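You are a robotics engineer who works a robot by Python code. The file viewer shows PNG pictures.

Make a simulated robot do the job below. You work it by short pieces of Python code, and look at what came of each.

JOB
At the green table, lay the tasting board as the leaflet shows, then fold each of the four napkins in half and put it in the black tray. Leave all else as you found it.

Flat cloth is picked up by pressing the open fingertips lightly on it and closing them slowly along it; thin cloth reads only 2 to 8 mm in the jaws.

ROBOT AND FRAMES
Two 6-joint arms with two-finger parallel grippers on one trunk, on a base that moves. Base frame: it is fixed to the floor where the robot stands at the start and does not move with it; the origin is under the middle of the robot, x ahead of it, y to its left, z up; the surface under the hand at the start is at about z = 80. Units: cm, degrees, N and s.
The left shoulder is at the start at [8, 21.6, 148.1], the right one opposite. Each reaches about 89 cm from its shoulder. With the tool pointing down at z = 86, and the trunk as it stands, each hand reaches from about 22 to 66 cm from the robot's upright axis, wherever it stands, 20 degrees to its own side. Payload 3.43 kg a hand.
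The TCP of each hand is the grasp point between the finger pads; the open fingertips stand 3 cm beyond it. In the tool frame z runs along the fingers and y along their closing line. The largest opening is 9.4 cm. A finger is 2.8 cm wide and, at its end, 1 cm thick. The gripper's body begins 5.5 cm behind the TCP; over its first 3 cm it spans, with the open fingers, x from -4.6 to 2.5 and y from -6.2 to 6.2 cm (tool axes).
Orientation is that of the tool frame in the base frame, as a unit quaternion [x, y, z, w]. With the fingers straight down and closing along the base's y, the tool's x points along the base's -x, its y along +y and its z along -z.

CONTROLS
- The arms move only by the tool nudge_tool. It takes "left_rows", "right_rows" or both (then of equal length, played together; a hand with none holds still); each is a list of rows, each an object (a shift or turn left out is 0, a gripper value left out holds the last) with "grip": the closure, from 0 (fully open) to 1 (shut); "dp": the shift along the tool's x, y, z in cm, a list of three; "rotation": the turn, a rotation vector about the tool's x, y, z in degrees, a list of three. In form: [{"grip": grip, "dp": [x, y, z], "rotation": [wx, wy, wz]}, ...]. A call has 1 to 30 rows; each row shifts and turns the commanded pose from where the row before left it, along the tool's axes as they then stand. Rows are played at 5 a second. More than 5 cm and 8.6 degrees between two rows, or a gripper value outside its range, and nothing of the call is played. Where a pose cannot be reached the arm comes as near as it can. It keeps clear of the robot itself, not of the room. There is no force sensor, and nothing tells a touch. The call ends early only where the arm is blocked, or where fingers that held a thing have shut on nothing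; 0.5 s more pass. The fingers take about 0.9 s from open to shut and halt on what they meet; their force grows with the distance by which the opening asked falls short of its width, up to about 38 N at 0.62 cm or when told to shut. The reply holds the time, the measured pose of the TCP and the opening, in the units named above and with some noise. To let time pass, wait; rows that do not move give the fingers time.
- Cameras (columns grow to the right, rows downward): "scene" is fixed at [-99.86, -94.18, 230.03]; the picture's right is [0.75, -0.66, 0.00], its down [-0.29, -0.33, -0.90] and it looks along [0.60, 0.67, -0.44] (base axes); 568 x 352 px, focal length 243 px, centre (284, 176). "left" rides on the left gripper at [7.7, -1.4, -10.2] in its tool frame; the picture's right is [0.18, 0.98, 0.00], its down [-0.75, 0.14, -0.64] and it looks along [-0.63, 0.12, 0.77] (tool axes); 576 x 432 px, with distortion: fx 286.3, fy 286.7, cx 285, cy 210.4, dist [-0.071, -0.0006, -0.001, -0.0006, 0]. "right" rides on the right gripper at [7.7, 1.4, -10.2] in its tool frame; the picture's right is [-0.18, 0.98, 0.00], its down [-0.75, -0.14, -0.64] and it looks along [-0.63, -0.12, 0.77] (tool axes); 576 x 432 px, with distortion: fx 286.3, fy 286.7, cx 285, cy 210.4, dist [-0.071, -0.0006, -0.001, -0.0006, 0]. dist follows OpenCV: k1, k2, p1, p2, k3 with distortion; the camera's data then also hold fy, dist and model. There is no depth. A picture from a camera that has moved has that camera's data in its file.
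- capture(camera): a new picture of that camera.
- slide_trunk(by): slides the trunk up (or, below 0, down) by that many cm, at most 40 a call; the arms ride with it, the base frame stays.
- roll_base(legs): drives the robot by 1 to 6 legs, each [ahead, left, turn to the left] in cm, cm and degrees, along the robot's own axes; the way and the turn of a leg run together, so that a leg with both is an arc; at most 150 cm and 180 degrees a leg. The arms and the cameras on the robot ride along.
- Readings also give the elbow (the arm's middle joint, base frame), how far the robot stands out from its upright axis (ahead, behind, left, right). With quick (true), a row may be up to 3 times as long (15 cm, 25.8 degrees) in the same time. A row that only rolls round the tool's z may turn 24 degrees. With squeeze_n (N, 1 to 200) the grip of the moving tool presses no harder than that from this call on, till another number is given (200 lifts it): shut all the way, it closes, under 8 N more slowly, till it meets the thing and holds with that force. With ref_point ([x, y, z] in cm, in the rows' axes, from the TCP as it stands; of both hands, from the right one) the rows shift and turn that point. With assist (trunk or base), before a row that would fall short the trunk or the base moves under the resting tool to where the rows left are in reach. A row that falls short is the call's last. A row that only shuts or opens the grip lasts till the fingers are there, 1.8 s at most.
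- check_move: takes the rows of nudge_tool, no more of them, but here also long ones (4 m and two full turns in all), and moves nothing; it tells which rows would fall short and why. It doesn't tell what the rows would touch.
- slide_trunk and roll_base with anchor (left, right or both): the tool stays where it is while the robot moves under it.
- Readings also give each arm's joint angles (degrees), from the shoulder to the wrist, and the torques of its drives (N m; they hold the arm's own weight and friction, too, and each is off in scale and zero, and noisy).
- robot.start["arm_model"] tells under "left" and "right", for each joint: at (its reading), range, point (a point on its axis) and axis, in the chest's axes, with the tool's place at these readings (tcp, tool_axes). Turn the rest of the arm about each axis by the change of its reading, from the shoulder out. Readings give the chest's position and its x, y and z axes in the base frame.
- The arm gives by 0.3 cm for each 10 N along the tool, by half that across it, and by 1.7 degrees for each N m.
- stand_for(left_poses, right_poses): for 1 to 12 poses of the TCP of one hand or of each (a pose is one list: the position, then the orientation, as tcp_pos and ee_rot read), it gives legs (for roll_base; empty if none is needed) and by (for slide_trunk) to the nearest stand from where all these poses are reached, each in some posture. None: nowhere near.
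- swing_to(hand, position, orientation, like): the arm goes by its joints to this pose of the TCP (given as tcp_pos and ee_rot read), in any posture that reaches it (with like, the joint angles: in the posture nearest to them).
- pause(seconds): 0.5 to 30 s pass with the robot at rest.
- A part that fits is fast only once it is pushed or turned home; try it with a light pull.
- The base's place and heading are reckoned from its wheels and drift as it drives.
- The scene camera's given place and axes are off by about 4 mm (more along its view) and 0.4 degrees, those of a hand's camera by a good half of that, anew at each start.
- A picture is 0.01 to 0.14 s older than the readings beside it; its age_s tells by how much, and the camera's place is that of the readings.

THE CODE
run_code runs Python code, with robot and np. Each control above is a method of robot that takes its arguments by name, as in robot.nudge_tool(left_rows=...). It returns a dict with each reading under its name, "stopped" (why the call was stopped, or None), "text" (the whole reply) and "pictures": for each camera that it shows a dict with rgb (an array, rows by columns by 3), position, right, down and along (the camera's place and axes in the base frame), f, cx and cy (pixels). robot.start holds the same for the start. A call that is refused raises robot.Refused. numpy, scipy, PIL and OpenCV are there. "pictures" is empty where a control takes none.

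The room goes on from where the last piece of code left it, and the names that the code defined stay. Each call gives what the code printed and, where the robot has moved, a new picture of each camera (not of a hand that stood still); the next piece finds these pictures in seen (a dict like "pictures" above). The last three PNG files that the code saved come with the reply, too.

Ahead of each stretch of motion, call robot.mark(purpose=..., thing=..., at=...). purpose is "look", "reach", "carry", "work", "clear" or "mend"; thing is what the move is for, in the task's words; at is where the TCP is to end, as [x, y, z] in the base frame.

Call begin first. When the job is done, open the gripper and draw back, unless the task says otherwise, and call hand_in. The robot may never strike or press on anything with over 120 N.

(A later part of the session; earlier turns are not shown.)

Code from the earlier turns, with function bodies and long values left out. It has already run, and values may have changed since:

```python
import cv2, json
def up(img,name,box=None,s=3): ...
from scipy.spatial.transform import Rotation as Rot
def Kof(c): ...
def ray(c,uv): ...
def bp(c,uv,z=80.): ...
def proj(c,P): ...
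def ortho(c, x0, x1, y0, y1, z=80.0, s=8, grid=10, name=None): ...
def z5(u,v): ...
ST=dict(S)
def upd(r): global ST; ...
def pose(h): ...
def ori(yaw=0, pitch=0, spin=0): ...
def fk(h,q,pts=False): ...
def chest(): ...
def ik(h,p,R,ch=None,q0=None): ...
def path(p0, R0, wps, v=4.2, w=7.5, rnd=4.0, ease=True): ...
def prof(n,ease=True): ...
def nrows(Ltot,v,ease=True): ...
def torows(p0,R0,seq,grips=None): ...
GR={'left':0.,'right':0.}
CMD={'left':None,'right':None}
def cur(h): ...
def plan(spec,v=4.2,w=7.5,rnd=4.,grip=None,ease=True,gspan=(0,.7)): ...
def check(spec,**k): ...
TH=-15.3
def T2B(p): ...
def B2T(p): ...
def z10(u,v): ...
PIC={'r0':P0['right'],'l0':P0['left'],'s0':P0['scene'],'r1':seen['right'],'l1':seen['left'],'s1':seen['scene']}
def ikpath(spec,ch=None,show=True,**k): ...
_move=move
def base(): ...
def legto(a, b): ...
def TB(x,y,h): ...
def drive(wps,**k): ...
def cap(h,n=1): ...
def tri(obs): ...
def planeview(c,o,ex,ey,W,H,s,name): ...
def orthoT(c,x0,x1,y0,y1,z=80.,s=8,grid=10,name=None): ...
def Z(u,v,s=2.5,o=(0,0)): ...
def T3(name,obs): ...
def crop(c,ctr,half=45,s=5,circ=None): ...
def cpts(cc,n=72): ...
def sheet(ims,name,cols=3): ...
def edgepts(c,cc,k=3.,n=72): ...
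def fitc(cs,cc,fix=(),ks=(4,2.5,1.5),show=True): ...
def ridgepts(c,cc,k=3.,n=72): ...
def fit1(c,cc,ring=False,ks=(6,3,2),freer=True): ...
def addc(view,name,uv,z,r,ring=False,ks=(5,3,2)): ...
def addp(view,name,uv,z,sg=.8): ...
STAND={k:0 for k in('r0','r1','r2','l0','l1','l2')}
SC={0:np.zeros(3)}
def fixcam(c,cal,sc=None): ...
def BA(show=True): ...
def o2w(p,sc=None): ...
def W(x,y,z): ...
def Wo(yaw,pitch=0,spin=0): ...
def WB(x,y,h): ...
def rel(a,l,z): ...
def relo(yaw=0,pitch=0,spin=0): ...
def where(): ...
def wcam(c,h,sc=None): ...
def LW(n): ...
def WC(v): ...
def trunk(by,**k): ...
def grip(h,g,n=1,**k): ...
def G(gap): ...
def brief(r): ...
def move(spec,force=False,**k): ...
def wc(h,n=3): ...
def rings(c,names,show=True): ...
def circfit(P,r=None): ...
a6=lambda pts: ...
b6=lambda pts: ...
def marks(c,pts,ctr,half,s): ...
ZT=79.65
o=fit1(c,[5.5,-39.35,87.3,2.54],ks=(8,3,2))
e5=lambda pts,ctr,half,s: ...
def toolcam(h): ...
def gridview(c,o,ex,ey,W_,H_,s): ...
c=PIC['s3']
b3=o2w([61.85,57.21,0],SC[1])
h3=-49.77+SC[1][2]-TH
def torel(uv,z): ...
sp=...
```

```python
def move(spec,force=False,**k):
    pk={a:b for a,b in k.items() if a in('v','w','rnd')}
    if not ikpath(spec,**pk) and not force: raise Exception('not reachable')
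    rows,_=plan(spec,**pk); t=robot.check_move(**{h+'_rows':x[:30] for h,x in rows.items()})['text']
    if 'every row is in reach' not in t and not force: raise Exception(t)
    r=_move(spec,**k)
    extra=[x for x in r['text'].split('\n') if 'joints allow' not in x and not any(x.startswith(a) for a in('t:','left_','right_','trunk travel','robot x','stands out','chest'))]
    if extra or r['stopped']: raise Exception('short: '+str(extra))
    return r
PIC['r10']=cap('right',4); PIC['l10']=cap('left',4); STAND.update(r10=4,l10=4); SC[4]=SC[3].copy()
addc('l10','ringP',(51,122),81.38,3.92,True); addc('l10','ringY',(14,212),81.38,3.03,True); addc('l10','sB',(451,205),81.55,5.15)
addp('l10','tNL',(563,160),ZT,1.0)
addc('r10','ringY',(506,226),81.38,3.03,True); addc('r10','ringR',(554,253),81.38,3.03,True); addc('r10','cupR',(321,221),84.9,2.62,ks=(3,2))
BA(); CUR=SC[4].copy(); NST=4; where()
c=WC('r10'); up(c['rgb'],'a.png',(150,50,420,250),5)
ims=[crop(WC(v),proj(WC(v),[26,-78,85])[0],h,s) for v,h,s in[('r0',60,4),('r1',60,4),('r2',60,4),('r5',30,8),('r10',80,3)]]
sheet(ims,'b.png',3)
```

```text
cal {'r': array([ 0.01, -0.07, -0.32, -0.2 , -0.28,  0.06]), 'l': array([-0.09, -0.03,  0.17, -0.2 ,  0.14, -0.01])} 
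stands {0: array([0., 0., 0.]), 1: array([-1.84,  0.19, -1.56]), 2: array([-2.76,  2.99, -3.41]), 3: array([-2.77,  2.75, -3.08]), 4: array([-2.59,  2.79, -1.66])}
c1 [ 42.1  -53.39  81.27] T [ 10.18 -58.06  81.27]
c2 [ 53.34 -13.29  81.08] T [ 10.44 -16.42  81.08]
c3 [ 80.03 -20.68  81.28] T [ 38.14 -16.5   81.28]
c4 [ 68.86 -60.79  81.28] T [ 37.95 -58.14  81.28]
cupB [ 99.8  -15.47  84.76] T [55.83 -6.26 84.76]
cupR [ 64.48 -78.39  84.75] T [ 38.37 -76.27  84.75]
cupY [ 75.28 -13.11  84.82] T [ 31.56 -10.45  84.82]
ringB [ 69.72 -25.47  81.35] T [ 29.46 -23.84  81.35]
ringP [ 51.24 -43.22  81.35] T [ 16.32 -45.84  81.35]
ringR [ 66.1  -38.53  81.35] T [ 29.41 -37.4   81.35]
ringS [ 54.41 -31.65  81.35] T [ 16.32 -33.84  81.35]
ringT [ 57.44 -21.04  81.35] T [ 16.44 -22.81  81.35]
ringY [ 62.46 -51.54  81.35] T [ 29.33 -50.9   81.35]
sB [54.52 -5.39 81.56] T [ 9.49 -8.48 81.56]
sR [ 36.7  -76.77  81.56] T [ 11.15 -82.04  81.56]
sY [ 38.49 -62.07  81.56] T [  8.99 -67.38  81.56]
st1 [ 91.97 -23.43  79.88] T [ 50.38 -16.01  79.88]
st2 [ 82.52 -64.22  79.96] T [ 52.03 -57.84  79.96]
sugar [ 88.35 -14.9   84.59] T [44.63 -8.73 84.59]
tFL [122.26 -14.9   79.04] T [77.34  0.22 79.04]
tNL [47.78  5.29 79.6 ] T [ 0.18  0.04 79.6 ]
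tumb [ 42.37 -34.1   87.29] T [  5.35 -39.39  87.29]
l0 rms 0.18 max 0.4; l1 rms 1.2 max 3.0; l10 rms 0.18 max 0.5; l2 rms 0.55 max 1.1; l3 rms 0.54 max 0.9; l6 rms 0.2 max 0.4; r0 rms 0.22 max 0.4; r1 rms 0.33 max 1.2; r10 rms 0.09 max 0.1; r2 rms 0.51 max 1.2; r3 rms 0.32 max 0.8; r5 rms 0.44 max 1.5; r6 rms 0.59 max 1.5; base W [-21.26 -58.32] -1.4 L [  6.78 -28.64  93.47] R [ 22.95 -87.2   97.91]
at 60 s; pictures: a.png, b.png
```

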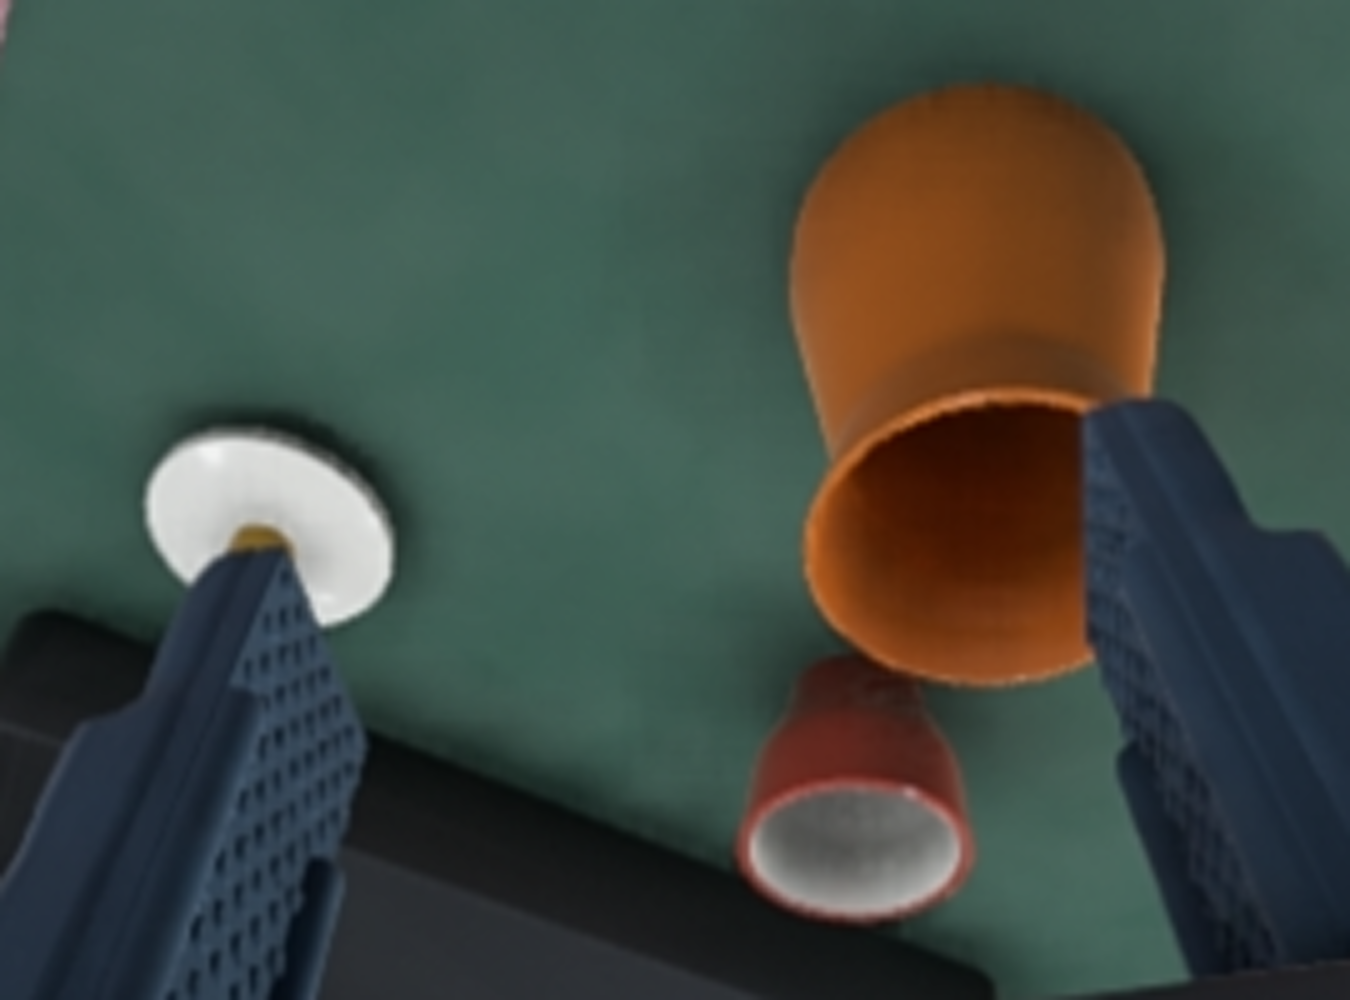

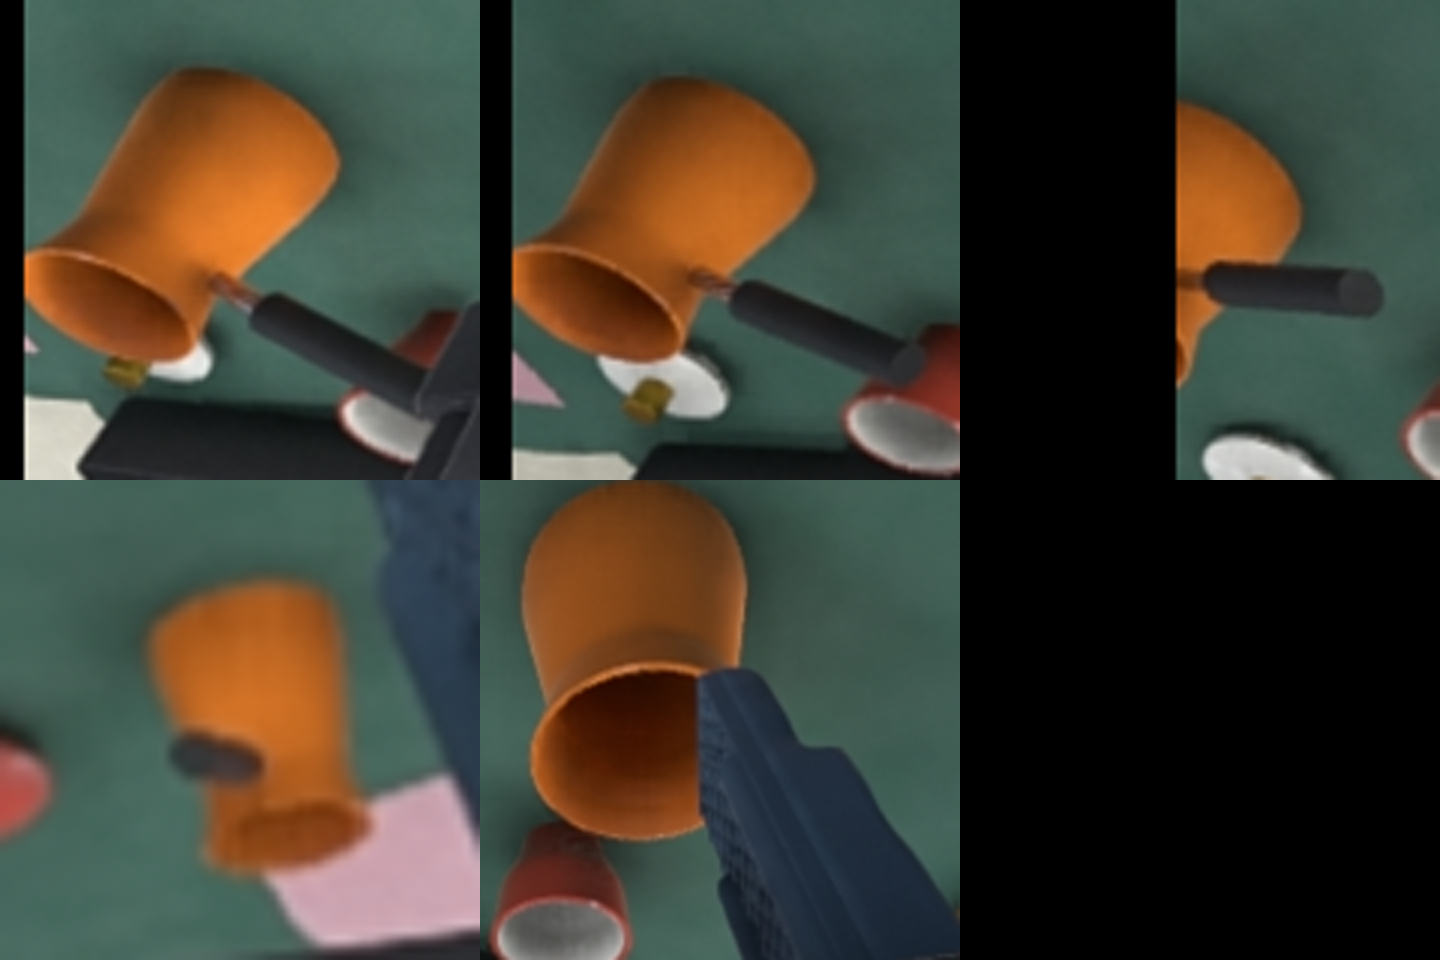

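```python
vs=['r0','r1','r5','r10']
def cp_(v,u,w,h,s):
    ctr=np.round(proj(WC(v),[26,-78,85])[0]); return Z(u,w,s,(ctr[0]-h,ctr[1]-h))
def triW(obs):
    p,e=tri([(WC(v),uv) for v,uv in obs]); return p,e
pr,e=triW([('r0',cp_('r0',108,305,60,4)),('r1',cp_('r1',597-480,303,60,4)),('r5',cp_('r5',288,838-480,30,8)),('r10',Z(1000,537,5,(150,50)))]); print('rim',pr,e)
he,e=triW([('r1',cp_('r1',905-480,366,60,4)),('r2',cp_('r2',1360-960,293,60,4)),('r5',cp_('r5',200,755-480,30,8))]); print('hend',he,e)
h0,e=triW([('r0',cp_('r0',218,281,60,4)),('r1',cp_('r1',697-480,276,60,4))]); print('h0',h0,e)
rimc=fitc([WC(v) for v in('r0','r1','r10')],[*pr,3.0],ks=(2,1.5))
print('handle dir',np.degrees(np.arctan2(he[1]-rimc[1],he[0]-rimc[0])))
prof_=[(0,3.6),(1.6,3.75),(4,3.2),(6.3,2.55)]
ims=[crop(WC(v),proj(WC(v),[26,-79,85])[0],h,s,[rimc]+[[rimc[0],rimc[1],ZT+z,q] for z,q in prof_]) for v,h,s in[('r0',60,4),('r1',60,4),('r5',30,8),('r10',80,3)]]
lp,e=triW([('r2',Z(60,347)),('r10',Z(270,528,5,(150,50)))]); print('lid',lp,e)
lidc=fitc([WC(v) for v in('r2','r10')],[*lp,2.9],ks=(2,1.5))
kn,e=triW([('r2',Z(51,365)),('r1',cp_('r1',643-480,408,60,4)),('r0',cp_('r0',120,378,60,4))]); print('knob top',kn,e)
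ims+=[crop(WC(v),proj(WC(v),lidc[:3])[0],24,10,[lidc,[lidc[0],lidc[1],kn[2],.8]]) for v in('r2','r1')]
sheet(ims,'b.png',3)
```

```text
rim [ 25.89 -80.99  88.34] [0.02, 0.05, 0.05, 0.05]
hend [ 27.06 -68.8   90.1 ] [0.04, 0.03, 0.01]
h0 [ 26.12 -77.94  86.73] [0.05, 0.05]
[ 25.96 -81.12  88.52   3.01] T [  1.93 -89.07] n 133 med 0.058
handle dir 84.89876161405812
lid [ 39.67 -91.99  80.55] [0.07, 0.07]
[ 39.65 -91.92  80.81   3.02] T [ 17.99 -95.88] n 134 med 0.035
knob top [ 39.65 -91.87  82.62] [0.04, 0.12, 0.14]
at 60 s; pictures: b.png
```

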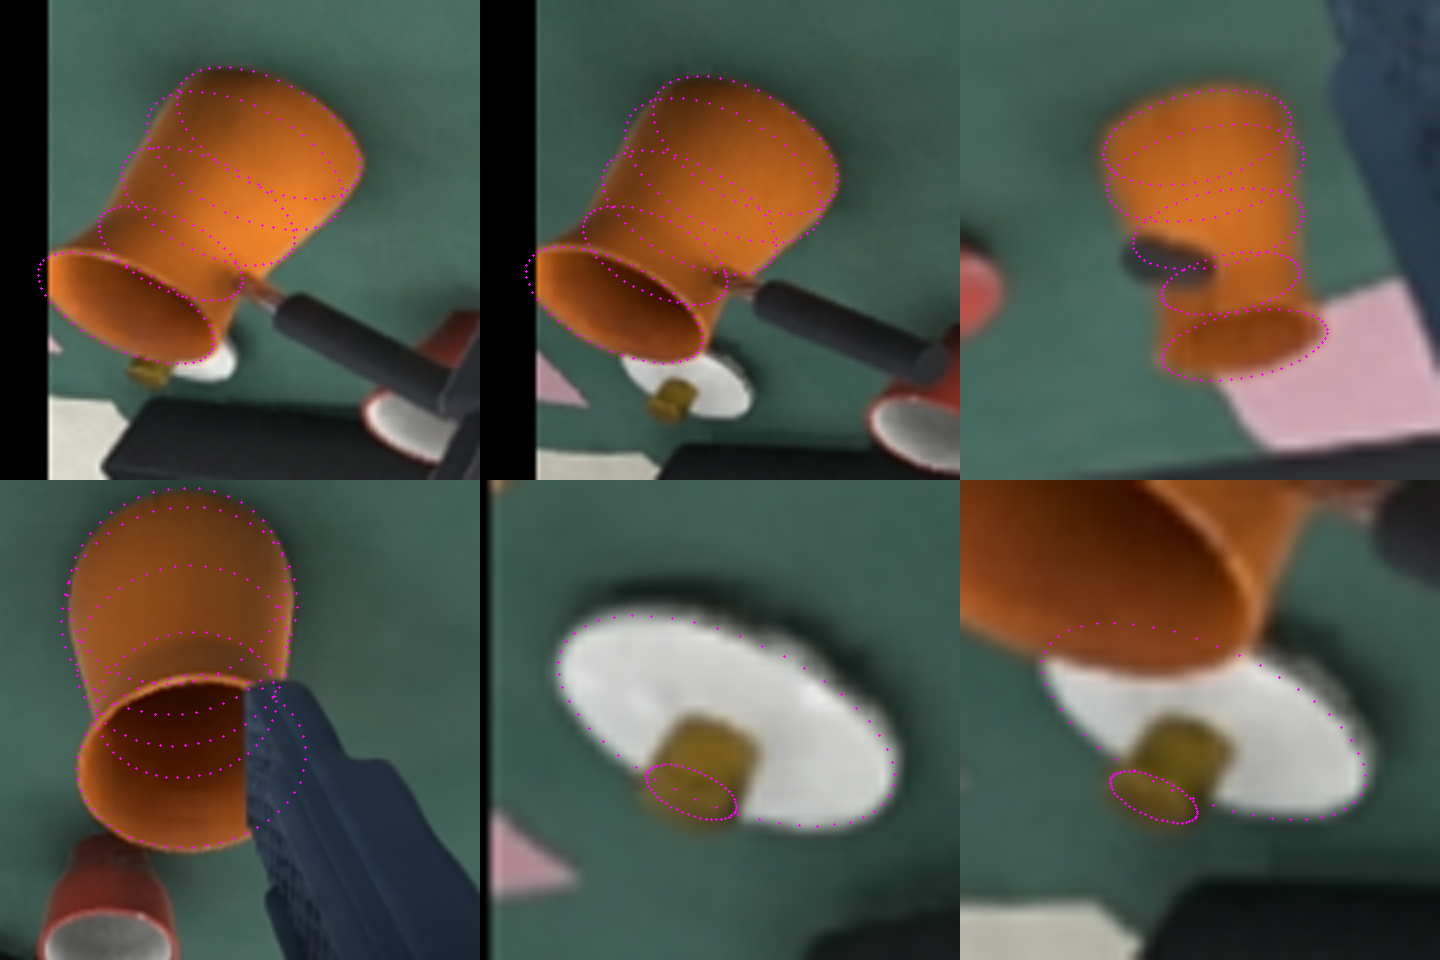

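```python
pot=np.array([25.93,-81.1])
robot.mark(purpose='reach',thing='coffee pot',at=list(W(*pot,87.6)))
r=move({'right':[(W(*pot,94),Wo(85)),(W(*pot,87.6),Wo(85))],'left':[(W(4,-10,93.5),Wo(35))]},v=3.4,w=8.2,rnd=2.5)
PIC['r11']=cap('right',4); STAND['r11']=4; c=WC('r11')
o=fit1(c,[*pot,88.5,3.01],ks=(8,3,2)); print(o)
sheet([crop(c,(288,170),140,3,[o[0],[*o[0][:2],ZT,3.6]])],'a.png',1)
```

```text
right 10 rows maxerr 0.0 margin [ 96.  67.  28. 161.   3.  85.] end [   0.    7.    0.   95.    0. -101.  -87.]
left 10 rows maxerr 0.0 margin [ 48.  45.  15. 164.   1. 149.] end [  59.   -4.    0.  118.   -0. -114.  -23.]
Traceback (most recent call last):
  File "code36", line 4, in <module>
    r=move({'right':[(W(*pot,94),Wo(85)),(W(*pot,87.6),Wo(85))],'left':[(W(4,-10,93.5),Wo(35))]},v=3.4,w=8.2,rnd=2.5)
  File "code34", line 6, in move
    if 'every row is in reach' not in t and not force: raise Exception(t)
                                                       ^^^^^^^^^^^^^^^^^^
Exception: left hand would fall short: row 1, 2, 3, 4, 5, 6, 7, 8, 9, 10 (row 1: the arm would meet the robot's body; short by 0.7 cm and 1.0 degrees; another posture of the arm reaches the last pose; with assist the robot looks for a place from which the rows are in reach)
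at 60 s; pictures: scene
```

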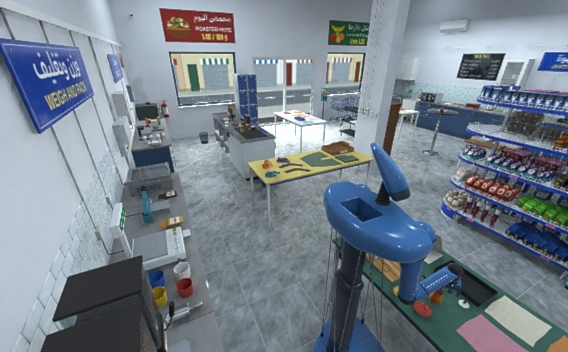

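```python
print(ST['left_elbow'])
for wp in ([(W(8.5,-27.5,93.3),None),(W(9,-20,93.3),Wo(25)),(W(5,-10,93.3),Wo(35))],[(W(9,-28.6,93.3),None),(W(9,-21,93.3),Wo(25)),(W(5,-10,93.3),Wo(35))],[(W(8,-25,93),None),(W(7,-10,93),Wo(35))]):
    ikpath({'left':wp},v=3.4,rnd=2.5); check({'left':wp},v=3.4,rnd=2.5)
```

```text
[18.4, -32.5, 106.0]
left 8 rows maxerr 0.0 margin [ 49.  47.  16. 164.   2. 150.] end [  58.   -3.    0.  116.   -0. -113.  -22.]
left 8 rows
every row is in reach
left 9 rows maxerr 0.0 margin [ 49.  46.  16. 164.   2. 150.] end [  58.   -3.    0.  116.   -0. -113.  -22.]
left 9 rows
every row is in reach
left 8 rows maxerr 0.0 margin [ 52.  46.  16. 164.   2. 152.] end [  55.   -2.    0.  114.   -0. -112.  -19.]
left 8 rows
left hand would fall short: row 1, 2, 3, 4, 5, 6, 7, 8 (row 1: the arm would meet the robot's body; short by 0.5 cm and 0.0 degrees; another posture of the arm reaches the last pose; with assist the robot looks for a place from which the rows are in reach)
at 60 s; pictures: scene
```

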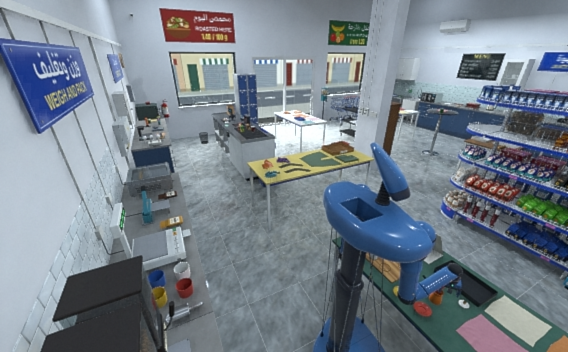

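```python
r=move({'right':[(W(*pot,94),Wo(85)),(W(*pot,87.6),Wo(85))],'left':[(W(8.5,-27.5,93.4),None),(W(9,-20,93.4),Wo(25)),(W(5,-10,93.4),Wo(35))]},v=3.4,w=8.2,rnd=2.5)
PIC['r11']=cap('right',4); STAND['r11']=4; c=WC('r11')
o=fit1(c,[*pot,88.5,3.01],ks=(8,3,2)); print(o)
sheet([crop(c,(288,170),140,3,[o[0],[*o[0][:2],ZT,3.6]])],'a.png',1)
```

```text
right 10 rows maxerr 0.0 margin [ 96.  67.  28. 161.   3.  85.] end [   0.    7.    0.   95.    0. -101.  -87.]
left 10 rows maxerr 0.0 margin [ 49.  46.  16. 164.   2. 150.] end [  58.   -3.    0.  117.   -0. -113.  -22.]
t 63.2 stopped None chest z 141.09
  left W [  5.07 -10.08  93.42] z [ 0.  0. -1.] y [-0.57  0.82  0.  ] gap 5.79 q [58.0, -3.3, 0.0, 116.7, -0.1, -113.2, -21.6]
  right W [ 25.95 -81.06  87.53] z [ 0.  0. -1.] y [-1.    0.09 -0.  ] gap 8.35 q [-0.1, 6.4, 0.0, 94.8, 0.1, -101.1, -86.3]
(array([ 25.75, -80.81,  88.5 ,   3.  ]), 51)
at 63 s; pictures: scene, right, left, a.png
```

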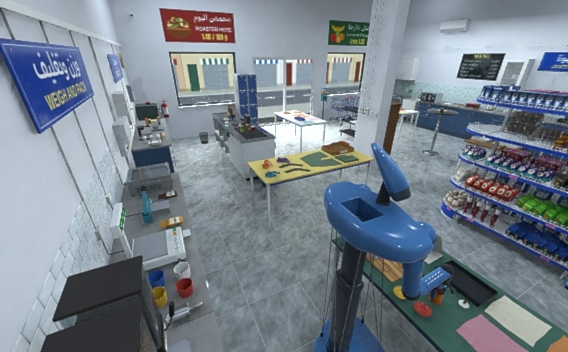

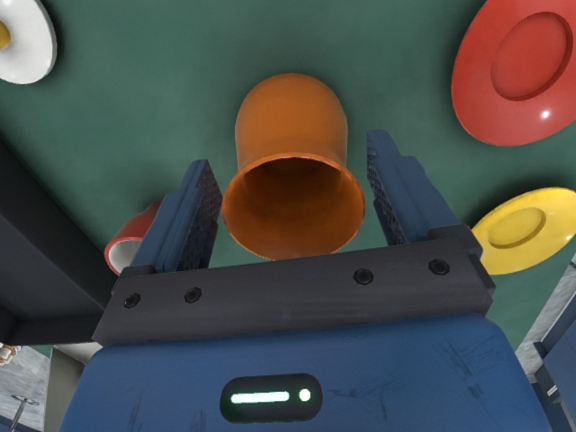

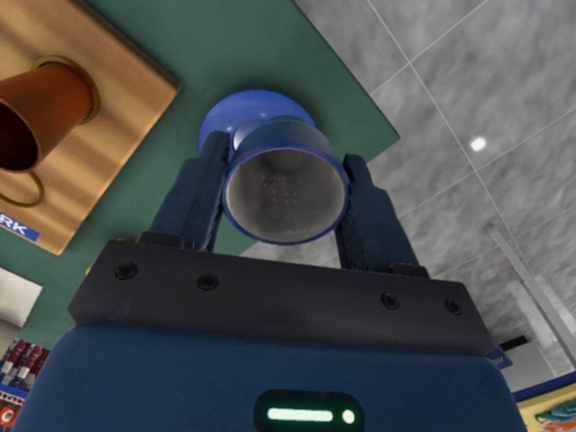

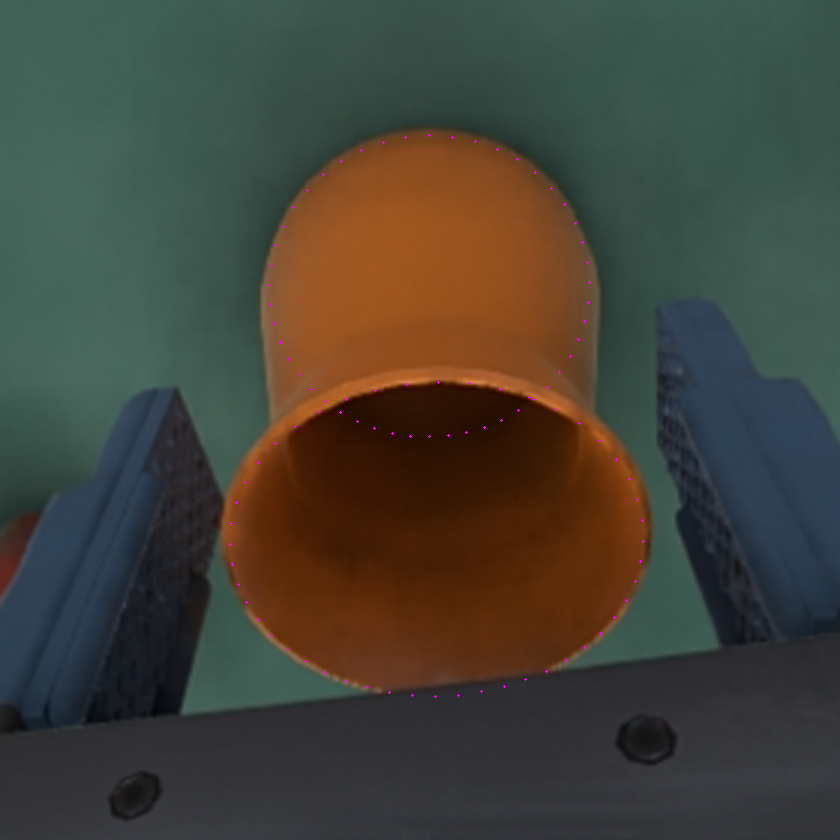

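```python
grip('right',1,squeeze_n=20)
PIC['r12']=cap('right',4); STAND['r12']=4; pk=o2w(pose('right')[0])
rp=LW('ringP')
robot.mark(purpose='carry',thing='coffee pot',at=list(W(rp[0],rp[1],89.15)))
r=move({'right':[(W(25.95,-81.06,93.5),Wo(85)),(W(22,-66,94),Wo(0)),(W(rp[0],rp[1]-1,93.5),Wo(-85)),(W(rp[0],rp[1],91.8),Wo(-90))]},v=3.4,w=8.3,rnd=2.5)
PIC['r13']=cap('right',4); STAND['r13']=4
sheet([crop(PIC['r12'],(288,160),120,3),crop(PIC['r13'],(288,160),120,3)],'b.png',2)
up(PIC['r13']['rgb'],'a.png',(200,20,380,200),6)
```

```text
grip right None gap 6.14 [ 25.92 -81.11  87.53]
right 25 rows maxerr 0.0 margin [ 57.  72.  40. 164.   2.  33.] end [ -50.   17.    0.   88.    0. -105.  139.]
t 70.2 stopped None chest z 141.09
  left W [  5.08 -10.08  93.4 ] z [ 0.  0. -1.] y [-0.57  0.82  0.  ] gap 5.79 q [58.0, -3.3, 0.0, 116.7, -0.1, -113.2, -21.6]
  right W [ 16.4  -45.8   91.81] z [-0.  0. -1.] y [ 1. -0. -0.] gap 6.14 q [-50.1, 16.8, 0.0, 88.5, 0.1, -105.2, 139.1]
at 70 s; pictures: scene, right, b.png, a.png
```

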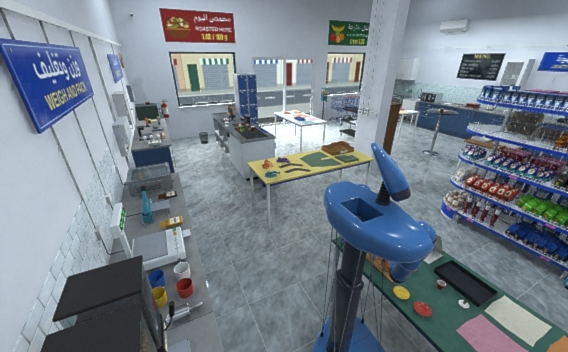

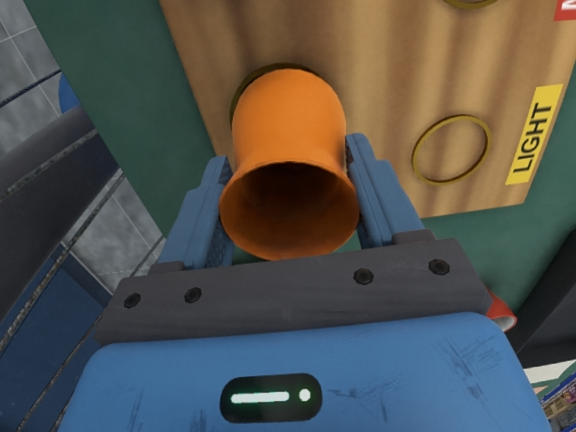

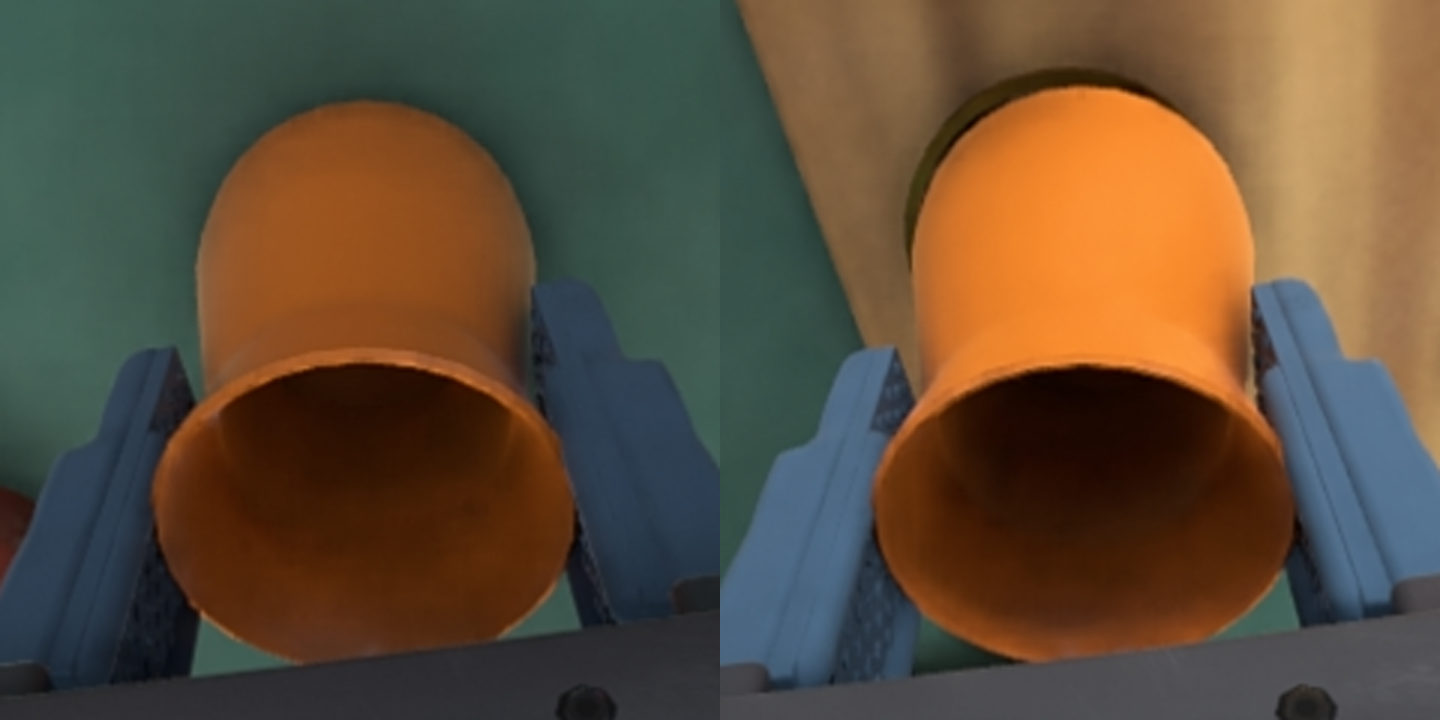

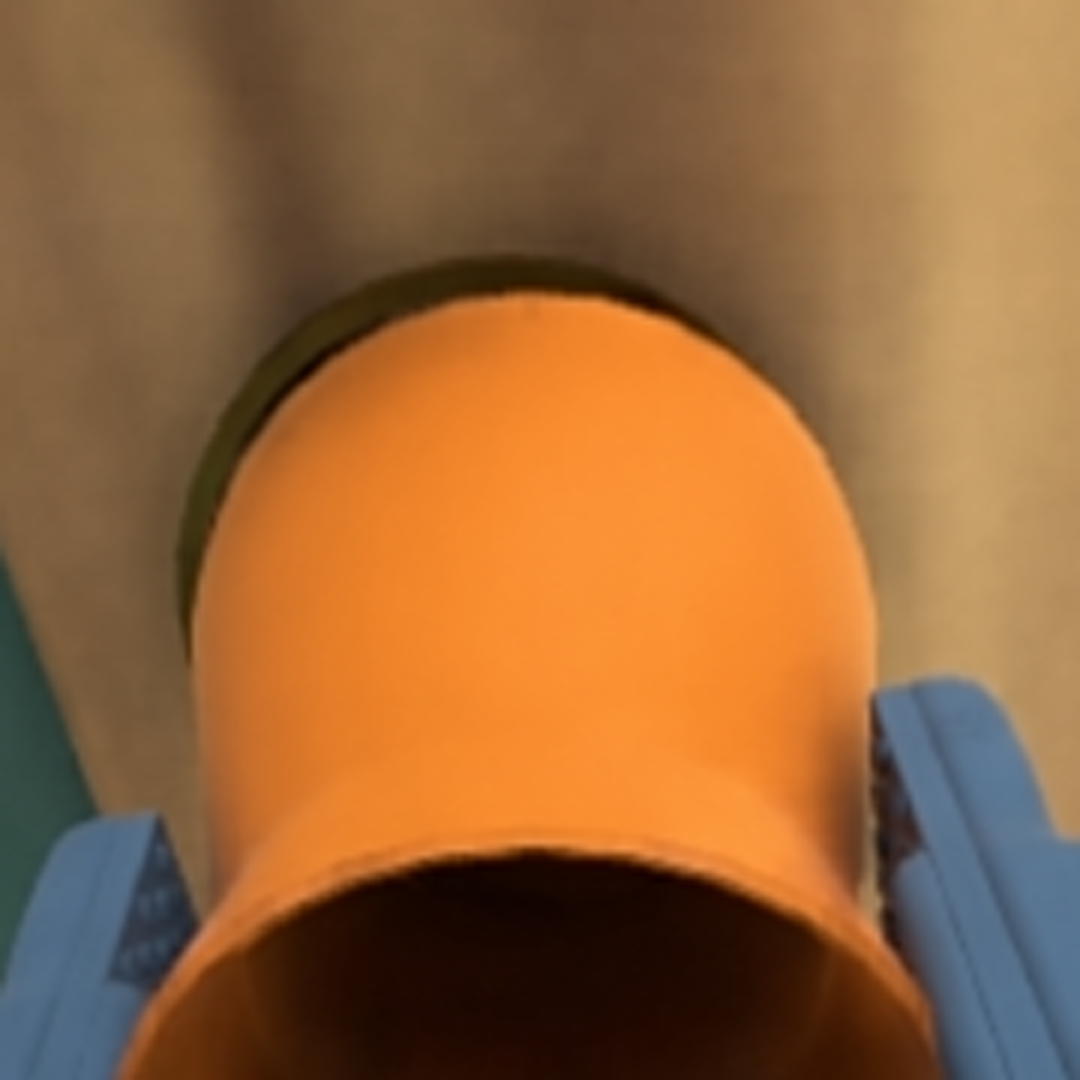

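```python
c=WC('r13'); c0=WC('r12'); p=o2w(pose('right')[0]); dz=p[2]-pk[2]
a6=lambda pts:[Z(u,v,6,(200,20)) for u,v in pts]
print('ring outer',circfit(bp(c,a6([(176,570),(188,490),(230,400),(300,325),(400,272),(500,254),(590,266),(660,295)]),81.6),4.08))
print('ringY',rings(c,['ringY'])); print(fit1(c,[29.4,-50.9,81.45,3.03],True,ks=(7,4,3)))
def silh(c,u0,u1):
    im=cv2.GaussianBlur(c['rgb'].astype('f4'),(0,0),.6); out=[]
    for u in range(u0,u1,4):
        col=im[50:125,u,0]-im[50:125,u,2]; th=(col[-8:].mean())*.62
        j=len(col)-1
        while j>0 and col[j]>th: j-=1
        out.append((u,50+j+(th-col[j])/(col[j+1]-col[j])))
    return out
s0=silh(c0,252,334); s1=silh(c,252,334); print(np.array(s0)[:,1],np.array(s1)[:,1])
print('pick',circfit(bp(c0,s0,ZT)),circfit(bp(c0,s0,ZT),3.62),pk)
print('now',circfit(bp(c,s1,ZT+dz)),circfit(bp(c,s1,ZT+dz),3.62),p)
print(fit1(c0,[25.8,-80.9,88.5,3.0],ks=(8,3,2)),fit1(c,[16.5,-46,88.5+dz,3.0],ks=(8,3,2)))
```

```text
ring outer (array([ 16.14, -46.34]), np.float64(0.02))
ringY seen-map [-0.28 -0.48] 69
ringY {'ringY': (array([-0.28, -0.48]), 69)}
(array([ 29.02, -51.31,  81.45,   3.03]), 67)
[90.14 86.24 83.6  81.49 79.68 78.03 76.88 76.38 75.71 75.1  75.3  75.69 76.47 77.43 78.56 79.86 82.   84.54 88.17 91.15 95.53] [83.85 80.4  77.78 75.42 73.63 72.01 70.49 69.8  69.11 68.73 68.77 69.06 69.4  70.64 71.89 73.2  75.62 77.69 80.72 84.22 88.59]
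pick (array([ 25.81, -80.89,   3.57]), np.float64(0.03)) (array([ 25.83, -80.84]), np.float64(0.03)) [ 25.92 -81.11  87.53]
now (array([ 16.67, -45.74,   3.53]), np.float64(0.02)) (array([ 16.65, -45.84]), np.float64(0.03)) [ 16.4  -45.8   91.81]
(array([ 25.89, -80.75,  88.5 ,   3.  ]), 58) (array([ 16.52, -46.08,  92.78,   3.06]), 49)
at 70 s; pictures: none, as the robot has not moved
```

```python
r=move({'right':[(W(15.88,-46.04,90.4),Wo(-90,2.2)),(W(15.88,-46.04,89.0),Wo(-90,2.2))]},v=1.2,rnd=.5)
print(ST['right_joint torques'])
c=wc('right'); up(c['rgb'],'a.png',(200,20,380,200),6)
```

```text
right 4 rows maxerr 0.0 margin [ 56.  83.  59. 163.  10.  33.] end [ -51.   17.    0.   84.   -1. -102.  139.]
t 71.3 stopped None chest z 141.12
  left W [  5.04 -10.16  93.47] z [ 0.    0.01 -1.  ] y [-0.57  0.82  0.  ] gap 5.79 q [58.0, -3.3, 0.0, 116.7, -0.1, -113.1, -21.6]
  right W [ 15.93 -46.13  89.39] z [-0.01 -0.04 -1.  ] y [ 1.    0.   -0.01] gap 6.14 q [-50.9, 16.8, 0.0, 84.2, -1.0, -102.7, 139.1]
[-1.0, 11.34, -0.37, 5.21, 0.38, 0.4, 0.01]
at 71 s; pictures: scene, right, a.png
```

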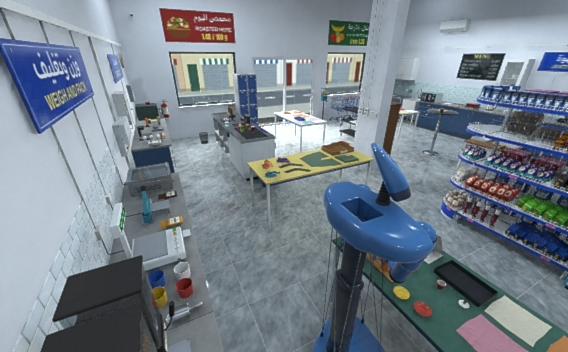

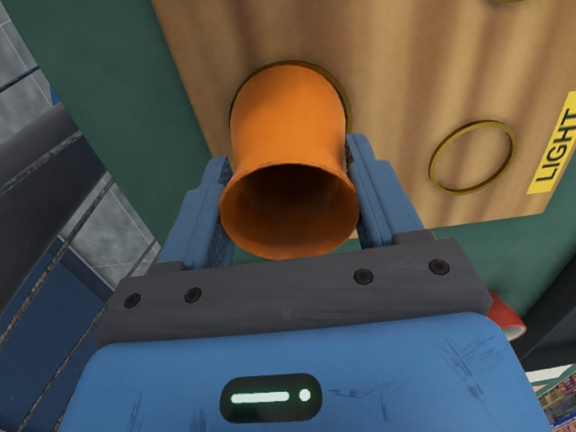

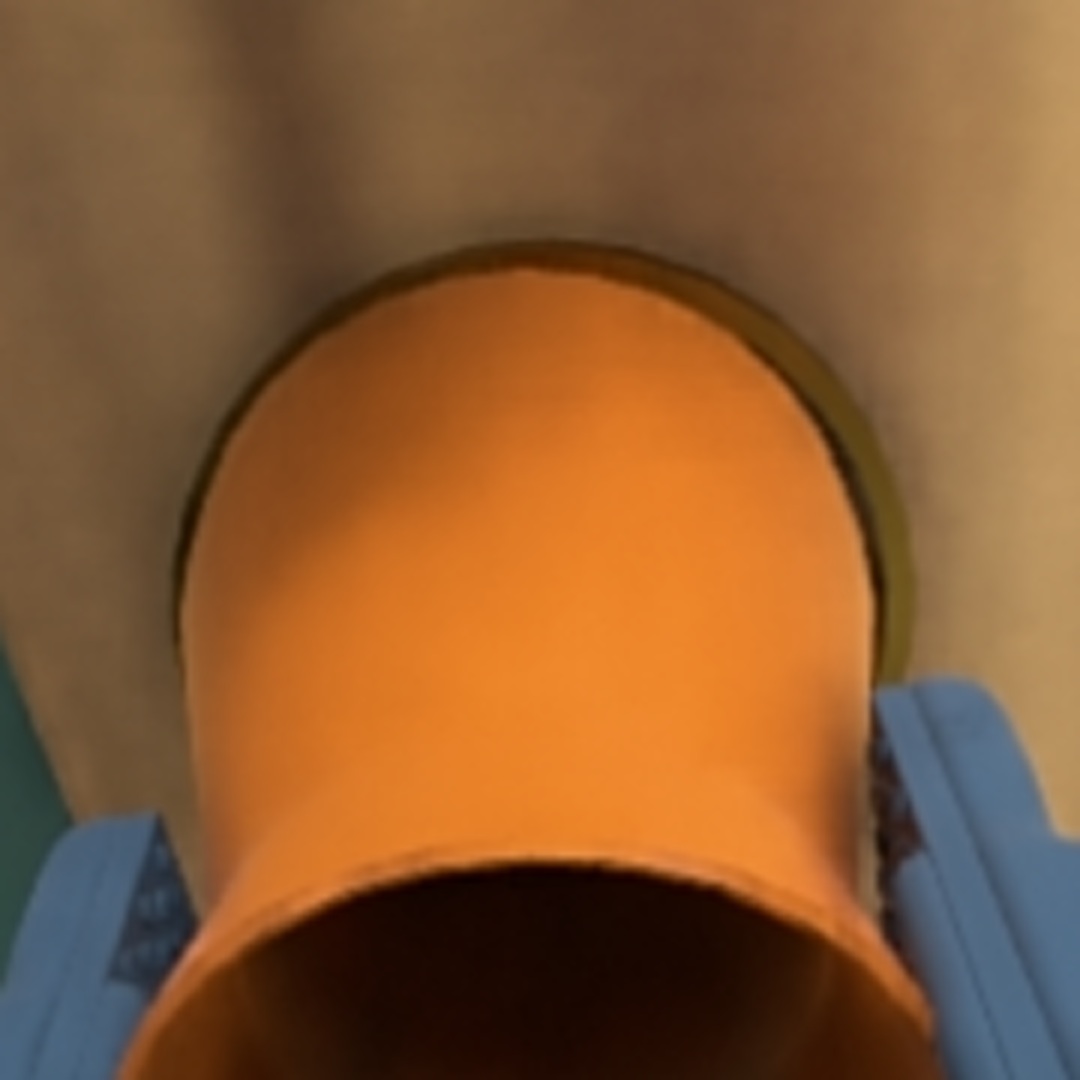

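```python
p=o2w(pose('right')[0])
ro=circfit(bp(c,a6([(173,580),(190,490),(240,400),(320,318),(420,262),(540,240),(660,258),(770,315),(850,400),(900,500),(917,590),(910,660)]),81.6)); print('ring outer',ro)
pb=a6([(183,600),(205,500),(250,410),(320,337),(420,285),(530,268),(640,285),(740,335),(810,420),(855,510),(875,600)])
print('pot base',circfit(bp(c,pb,81.6)),p)
print(fit1(c,[16,-46.4,p[2]+.97,3.03],ks=(8,3,2)))
```

```text
ring outer (array([ 16.18, -46.4 ,   4.11]), np.float64(0.04))
pot base (array([ 16.02, -46.29,   3.78]), np.float64(0.06)) [ 15.93 -46.13  89.39]
(array([ 16.02, -46.46,  90.36,   3.06]), 58)
at 71 s; pictures: none, as the robot has not moved
```

```python
robot.mark(purpose='mend',thing='coffee pot into its ring',at=list(W(16.09,-46.1,89.1)))
CMD['right']=(W(15.88,-46.04,89.0),Wo(-90,2.2))
seq=[(W(15.92,-46.06,89.7),Wo(-90,2.6)),(W(16.09,-46.1,89.75),Wo(-90,3.8)),(W(16.09,-46.1,89.5),Wo(-90,3.8)),(W(16.09,-46.1,89.05),Wo(-90,3.8))]
def play(h,seq,grips=None,**k):
    p0,R0=cur(h); r=upd(robot.nudge_tool(**{h+'_rows':torows(p0,R0,seq,grips)},**k)); CMD[h]=seq[-1]
    if grips and grips[-1] is not None: GR[h]=grips[-1]
    brief(r); return r
play('right',seq); print(ST['right_joint torques'])
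c=wc('right'); up(c['rgb'],'a.png',(200,20,380,200),6)
```

```text
t 72.2 stopped None chest z 141.11
  left W [  5.07 -10.1   93.44] z [ 0.  0. -1.] y [-0.57  0.82  0.  ] gap 5.79 q [58.0, -3.3, 0.0, 116.7, -0.1, -113.2, -21.6]
  right W [ 16.11 -46.13  89.38] z [-0.   -0.06 -1.  ] y [ 1.  0. -0.] gap 6.14 q [-51.2, 17.5, 0.0, 83.1, -2.4, -103.4, 139.1]
[-0.87, 11.47, -0.38, 5.85, 0.02, 0.61, 0.0]
at 72 s; pictures: scene, a.png
```

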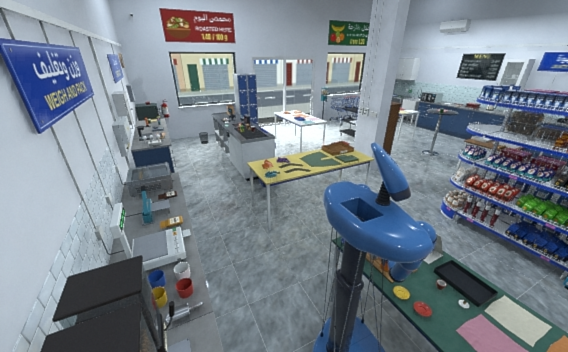

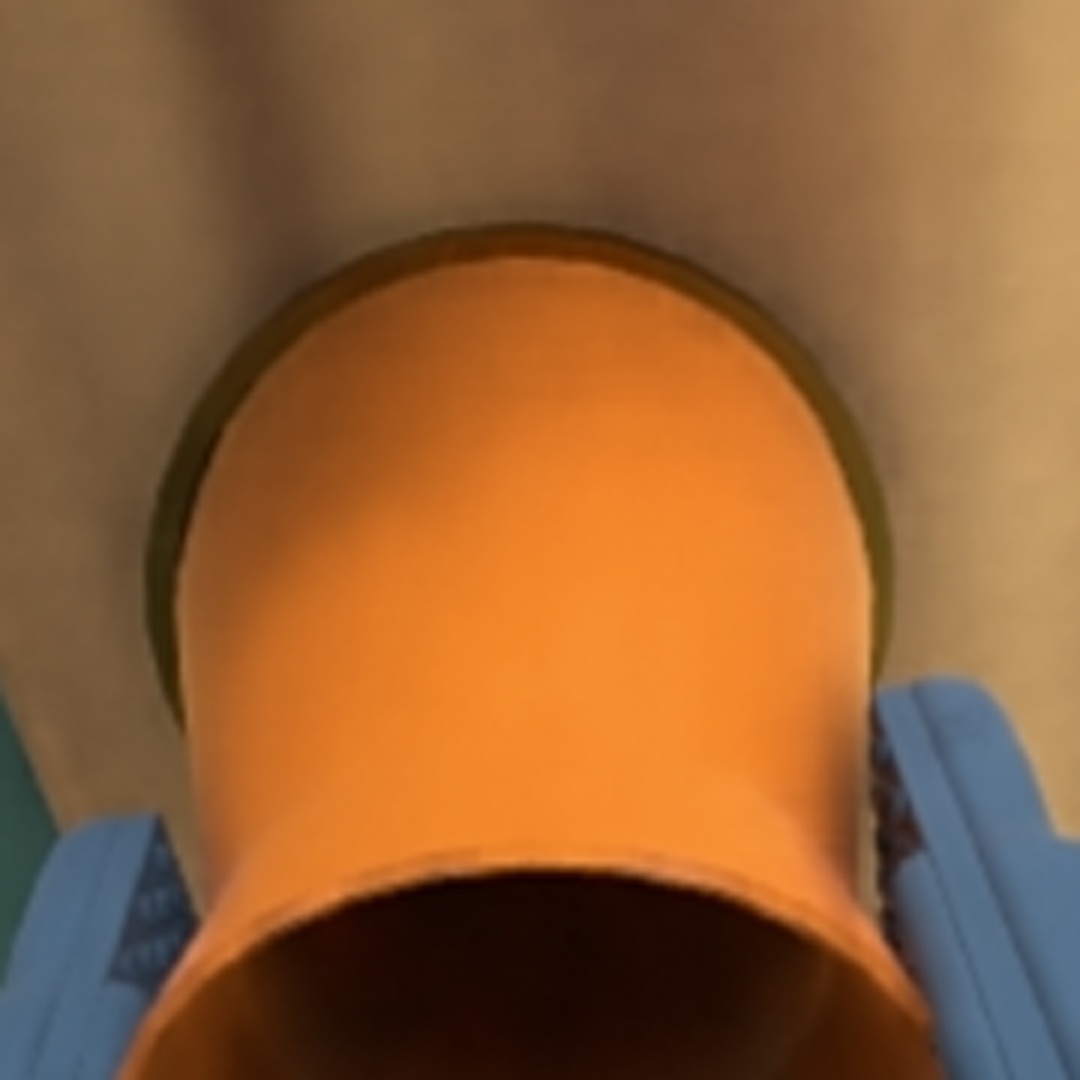

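```python
seq=[(W(16.08,-46.14,89.6),Wo(-90,3.8)),(W(16.0,-46.3,89.7),Wo(-90,3.8)),(W(16.0,-46.3,89.5),Wo(-90,3.8)),(W(16.0,-46.3,89.1),Wo(-90,3.8))]
play('right',seq); print(ST['right_joint torques'])
c=wc('right'); up(c['rgb'],'a.png',(200,20,380,200),6)
```

```text
t 73.3 stopped None chest z 141.1
  left W [  5.09 -10.06  93.41] z [ 0.  0. -1.] y [-0.57  0.82  0.  ] gap 5.79 q [58.0, -3.3, 0.0, 116.7, -0.1, -113.2, -21.6]
  right W [ 16.05 -46.32  89.18] z [-0.   -0.07 -1.  ] y [ 1.  0. -0.] gap 6.14 q [-51.1, 17.2, 0.0, 83.2, -2.3, -103.4, 139.1]
[-0.45, 12.52, -0.14, 7.91, -0.14, -0.08, -0.06]
at 73 s; pictures: scene, a.png
```

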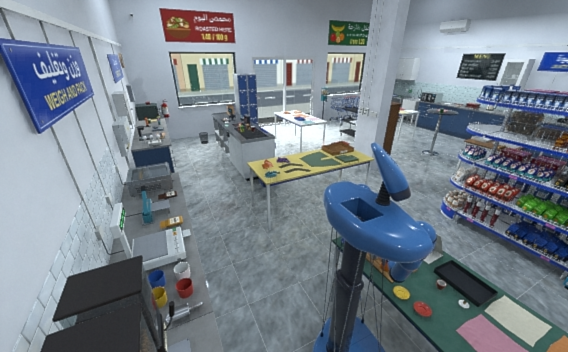

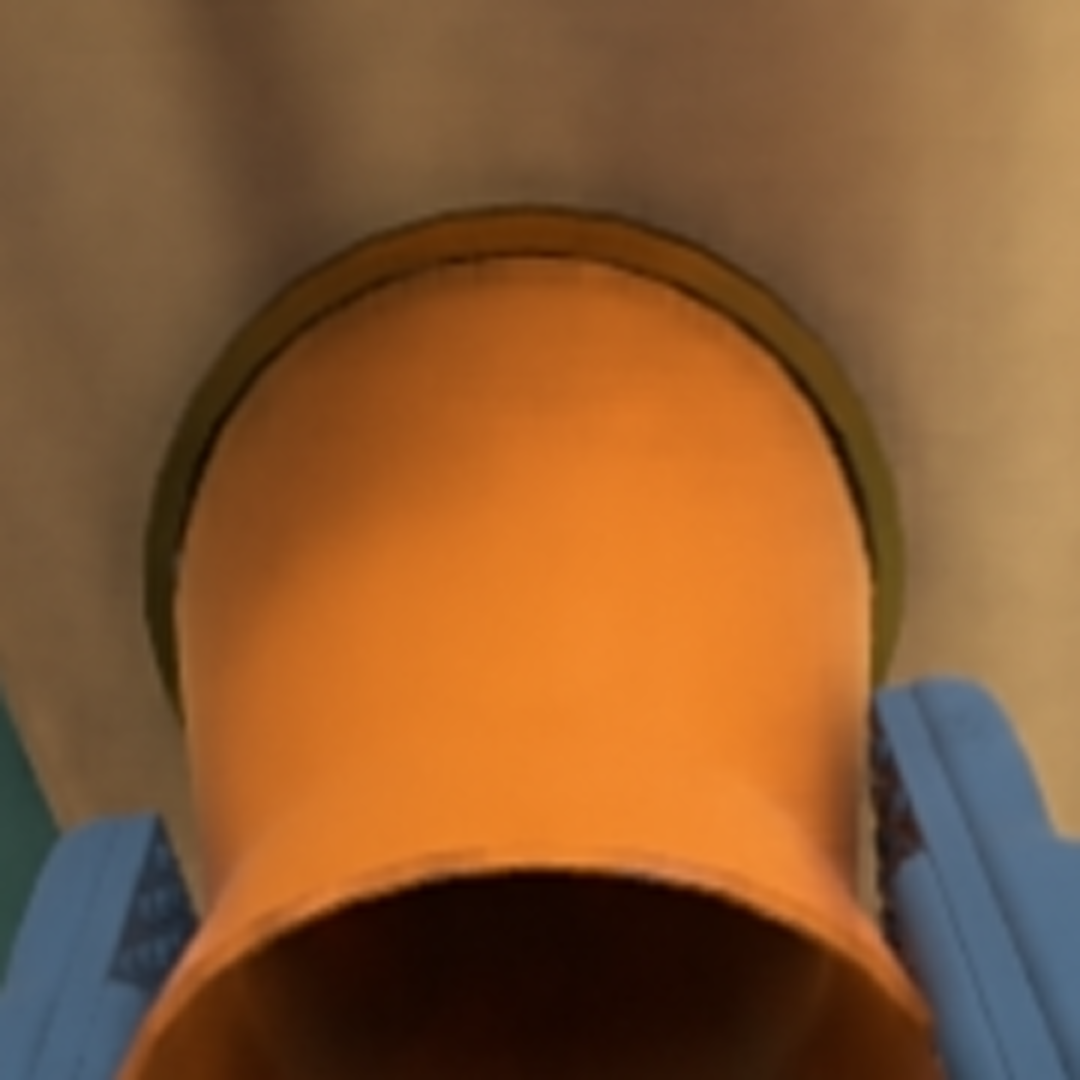

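```python
robot.mark(purpose='clear',thing='coffee pot',at=list(W(17,-46.5,95)))
grip('right',G(8.4))
lid=np.array([39.65,-91.9])
robot.mark(purpose='reach',thing='lid',at=list(W(*lid,84.4)))
r=move({'right':[(W(16.0,-46.2,94.8),Wo(50,4,-140)),(W(30,-56,95),Wo(30,6,-90)),(W(38,-86,93),Wo(0,3)),(W(*lid,89),Wo(0))]},v=4.2,w=8.3,rnd=3,grip={'right':G(4.2)},gspan=(.35,.9))
PIC['r14']=cap('right',4); STAND['r14']=4; c=WC('r14')
o=fit1(c,[*lid,80.8,3.05],ks=(8,3,2)); print(o)
sheet([crop(c,(288,130),90,5,[o[0],[*o[0][:2],82.7,.9]])],'a.png',1)
```

```text
grip right None gap 8.45 [ 16.07 -46.31  89.14]
right 17 rows maxerr 0.0 margin [ 56.  81.  51. 162.   8.  33.] end [ 11.  33.   0.  58.   0. -91. -12.]
t 77.9 stopped None chest z 141.09
  left W [  5.08 -10.1   93.42] z [ 0.  0. -1.] y [-0.57  0.82  0.  ] gap 5.79 q [58.0, -3.3, 0.0, 116.7, -0.1, -113.2, -21.6]
  right W [ 39.75 -91.96  89.03] z [-0. -0. -1.] y [-0.  1. -0.] gap 4.16 q [11.0, 33.2, 0.0, 57.6, 0.0, -90.9, -12.5]
(array([ 39.73, -92.05,  80.8 ,   2.99]), 72)
at 78 s; pictures: scene, right, a.png
```

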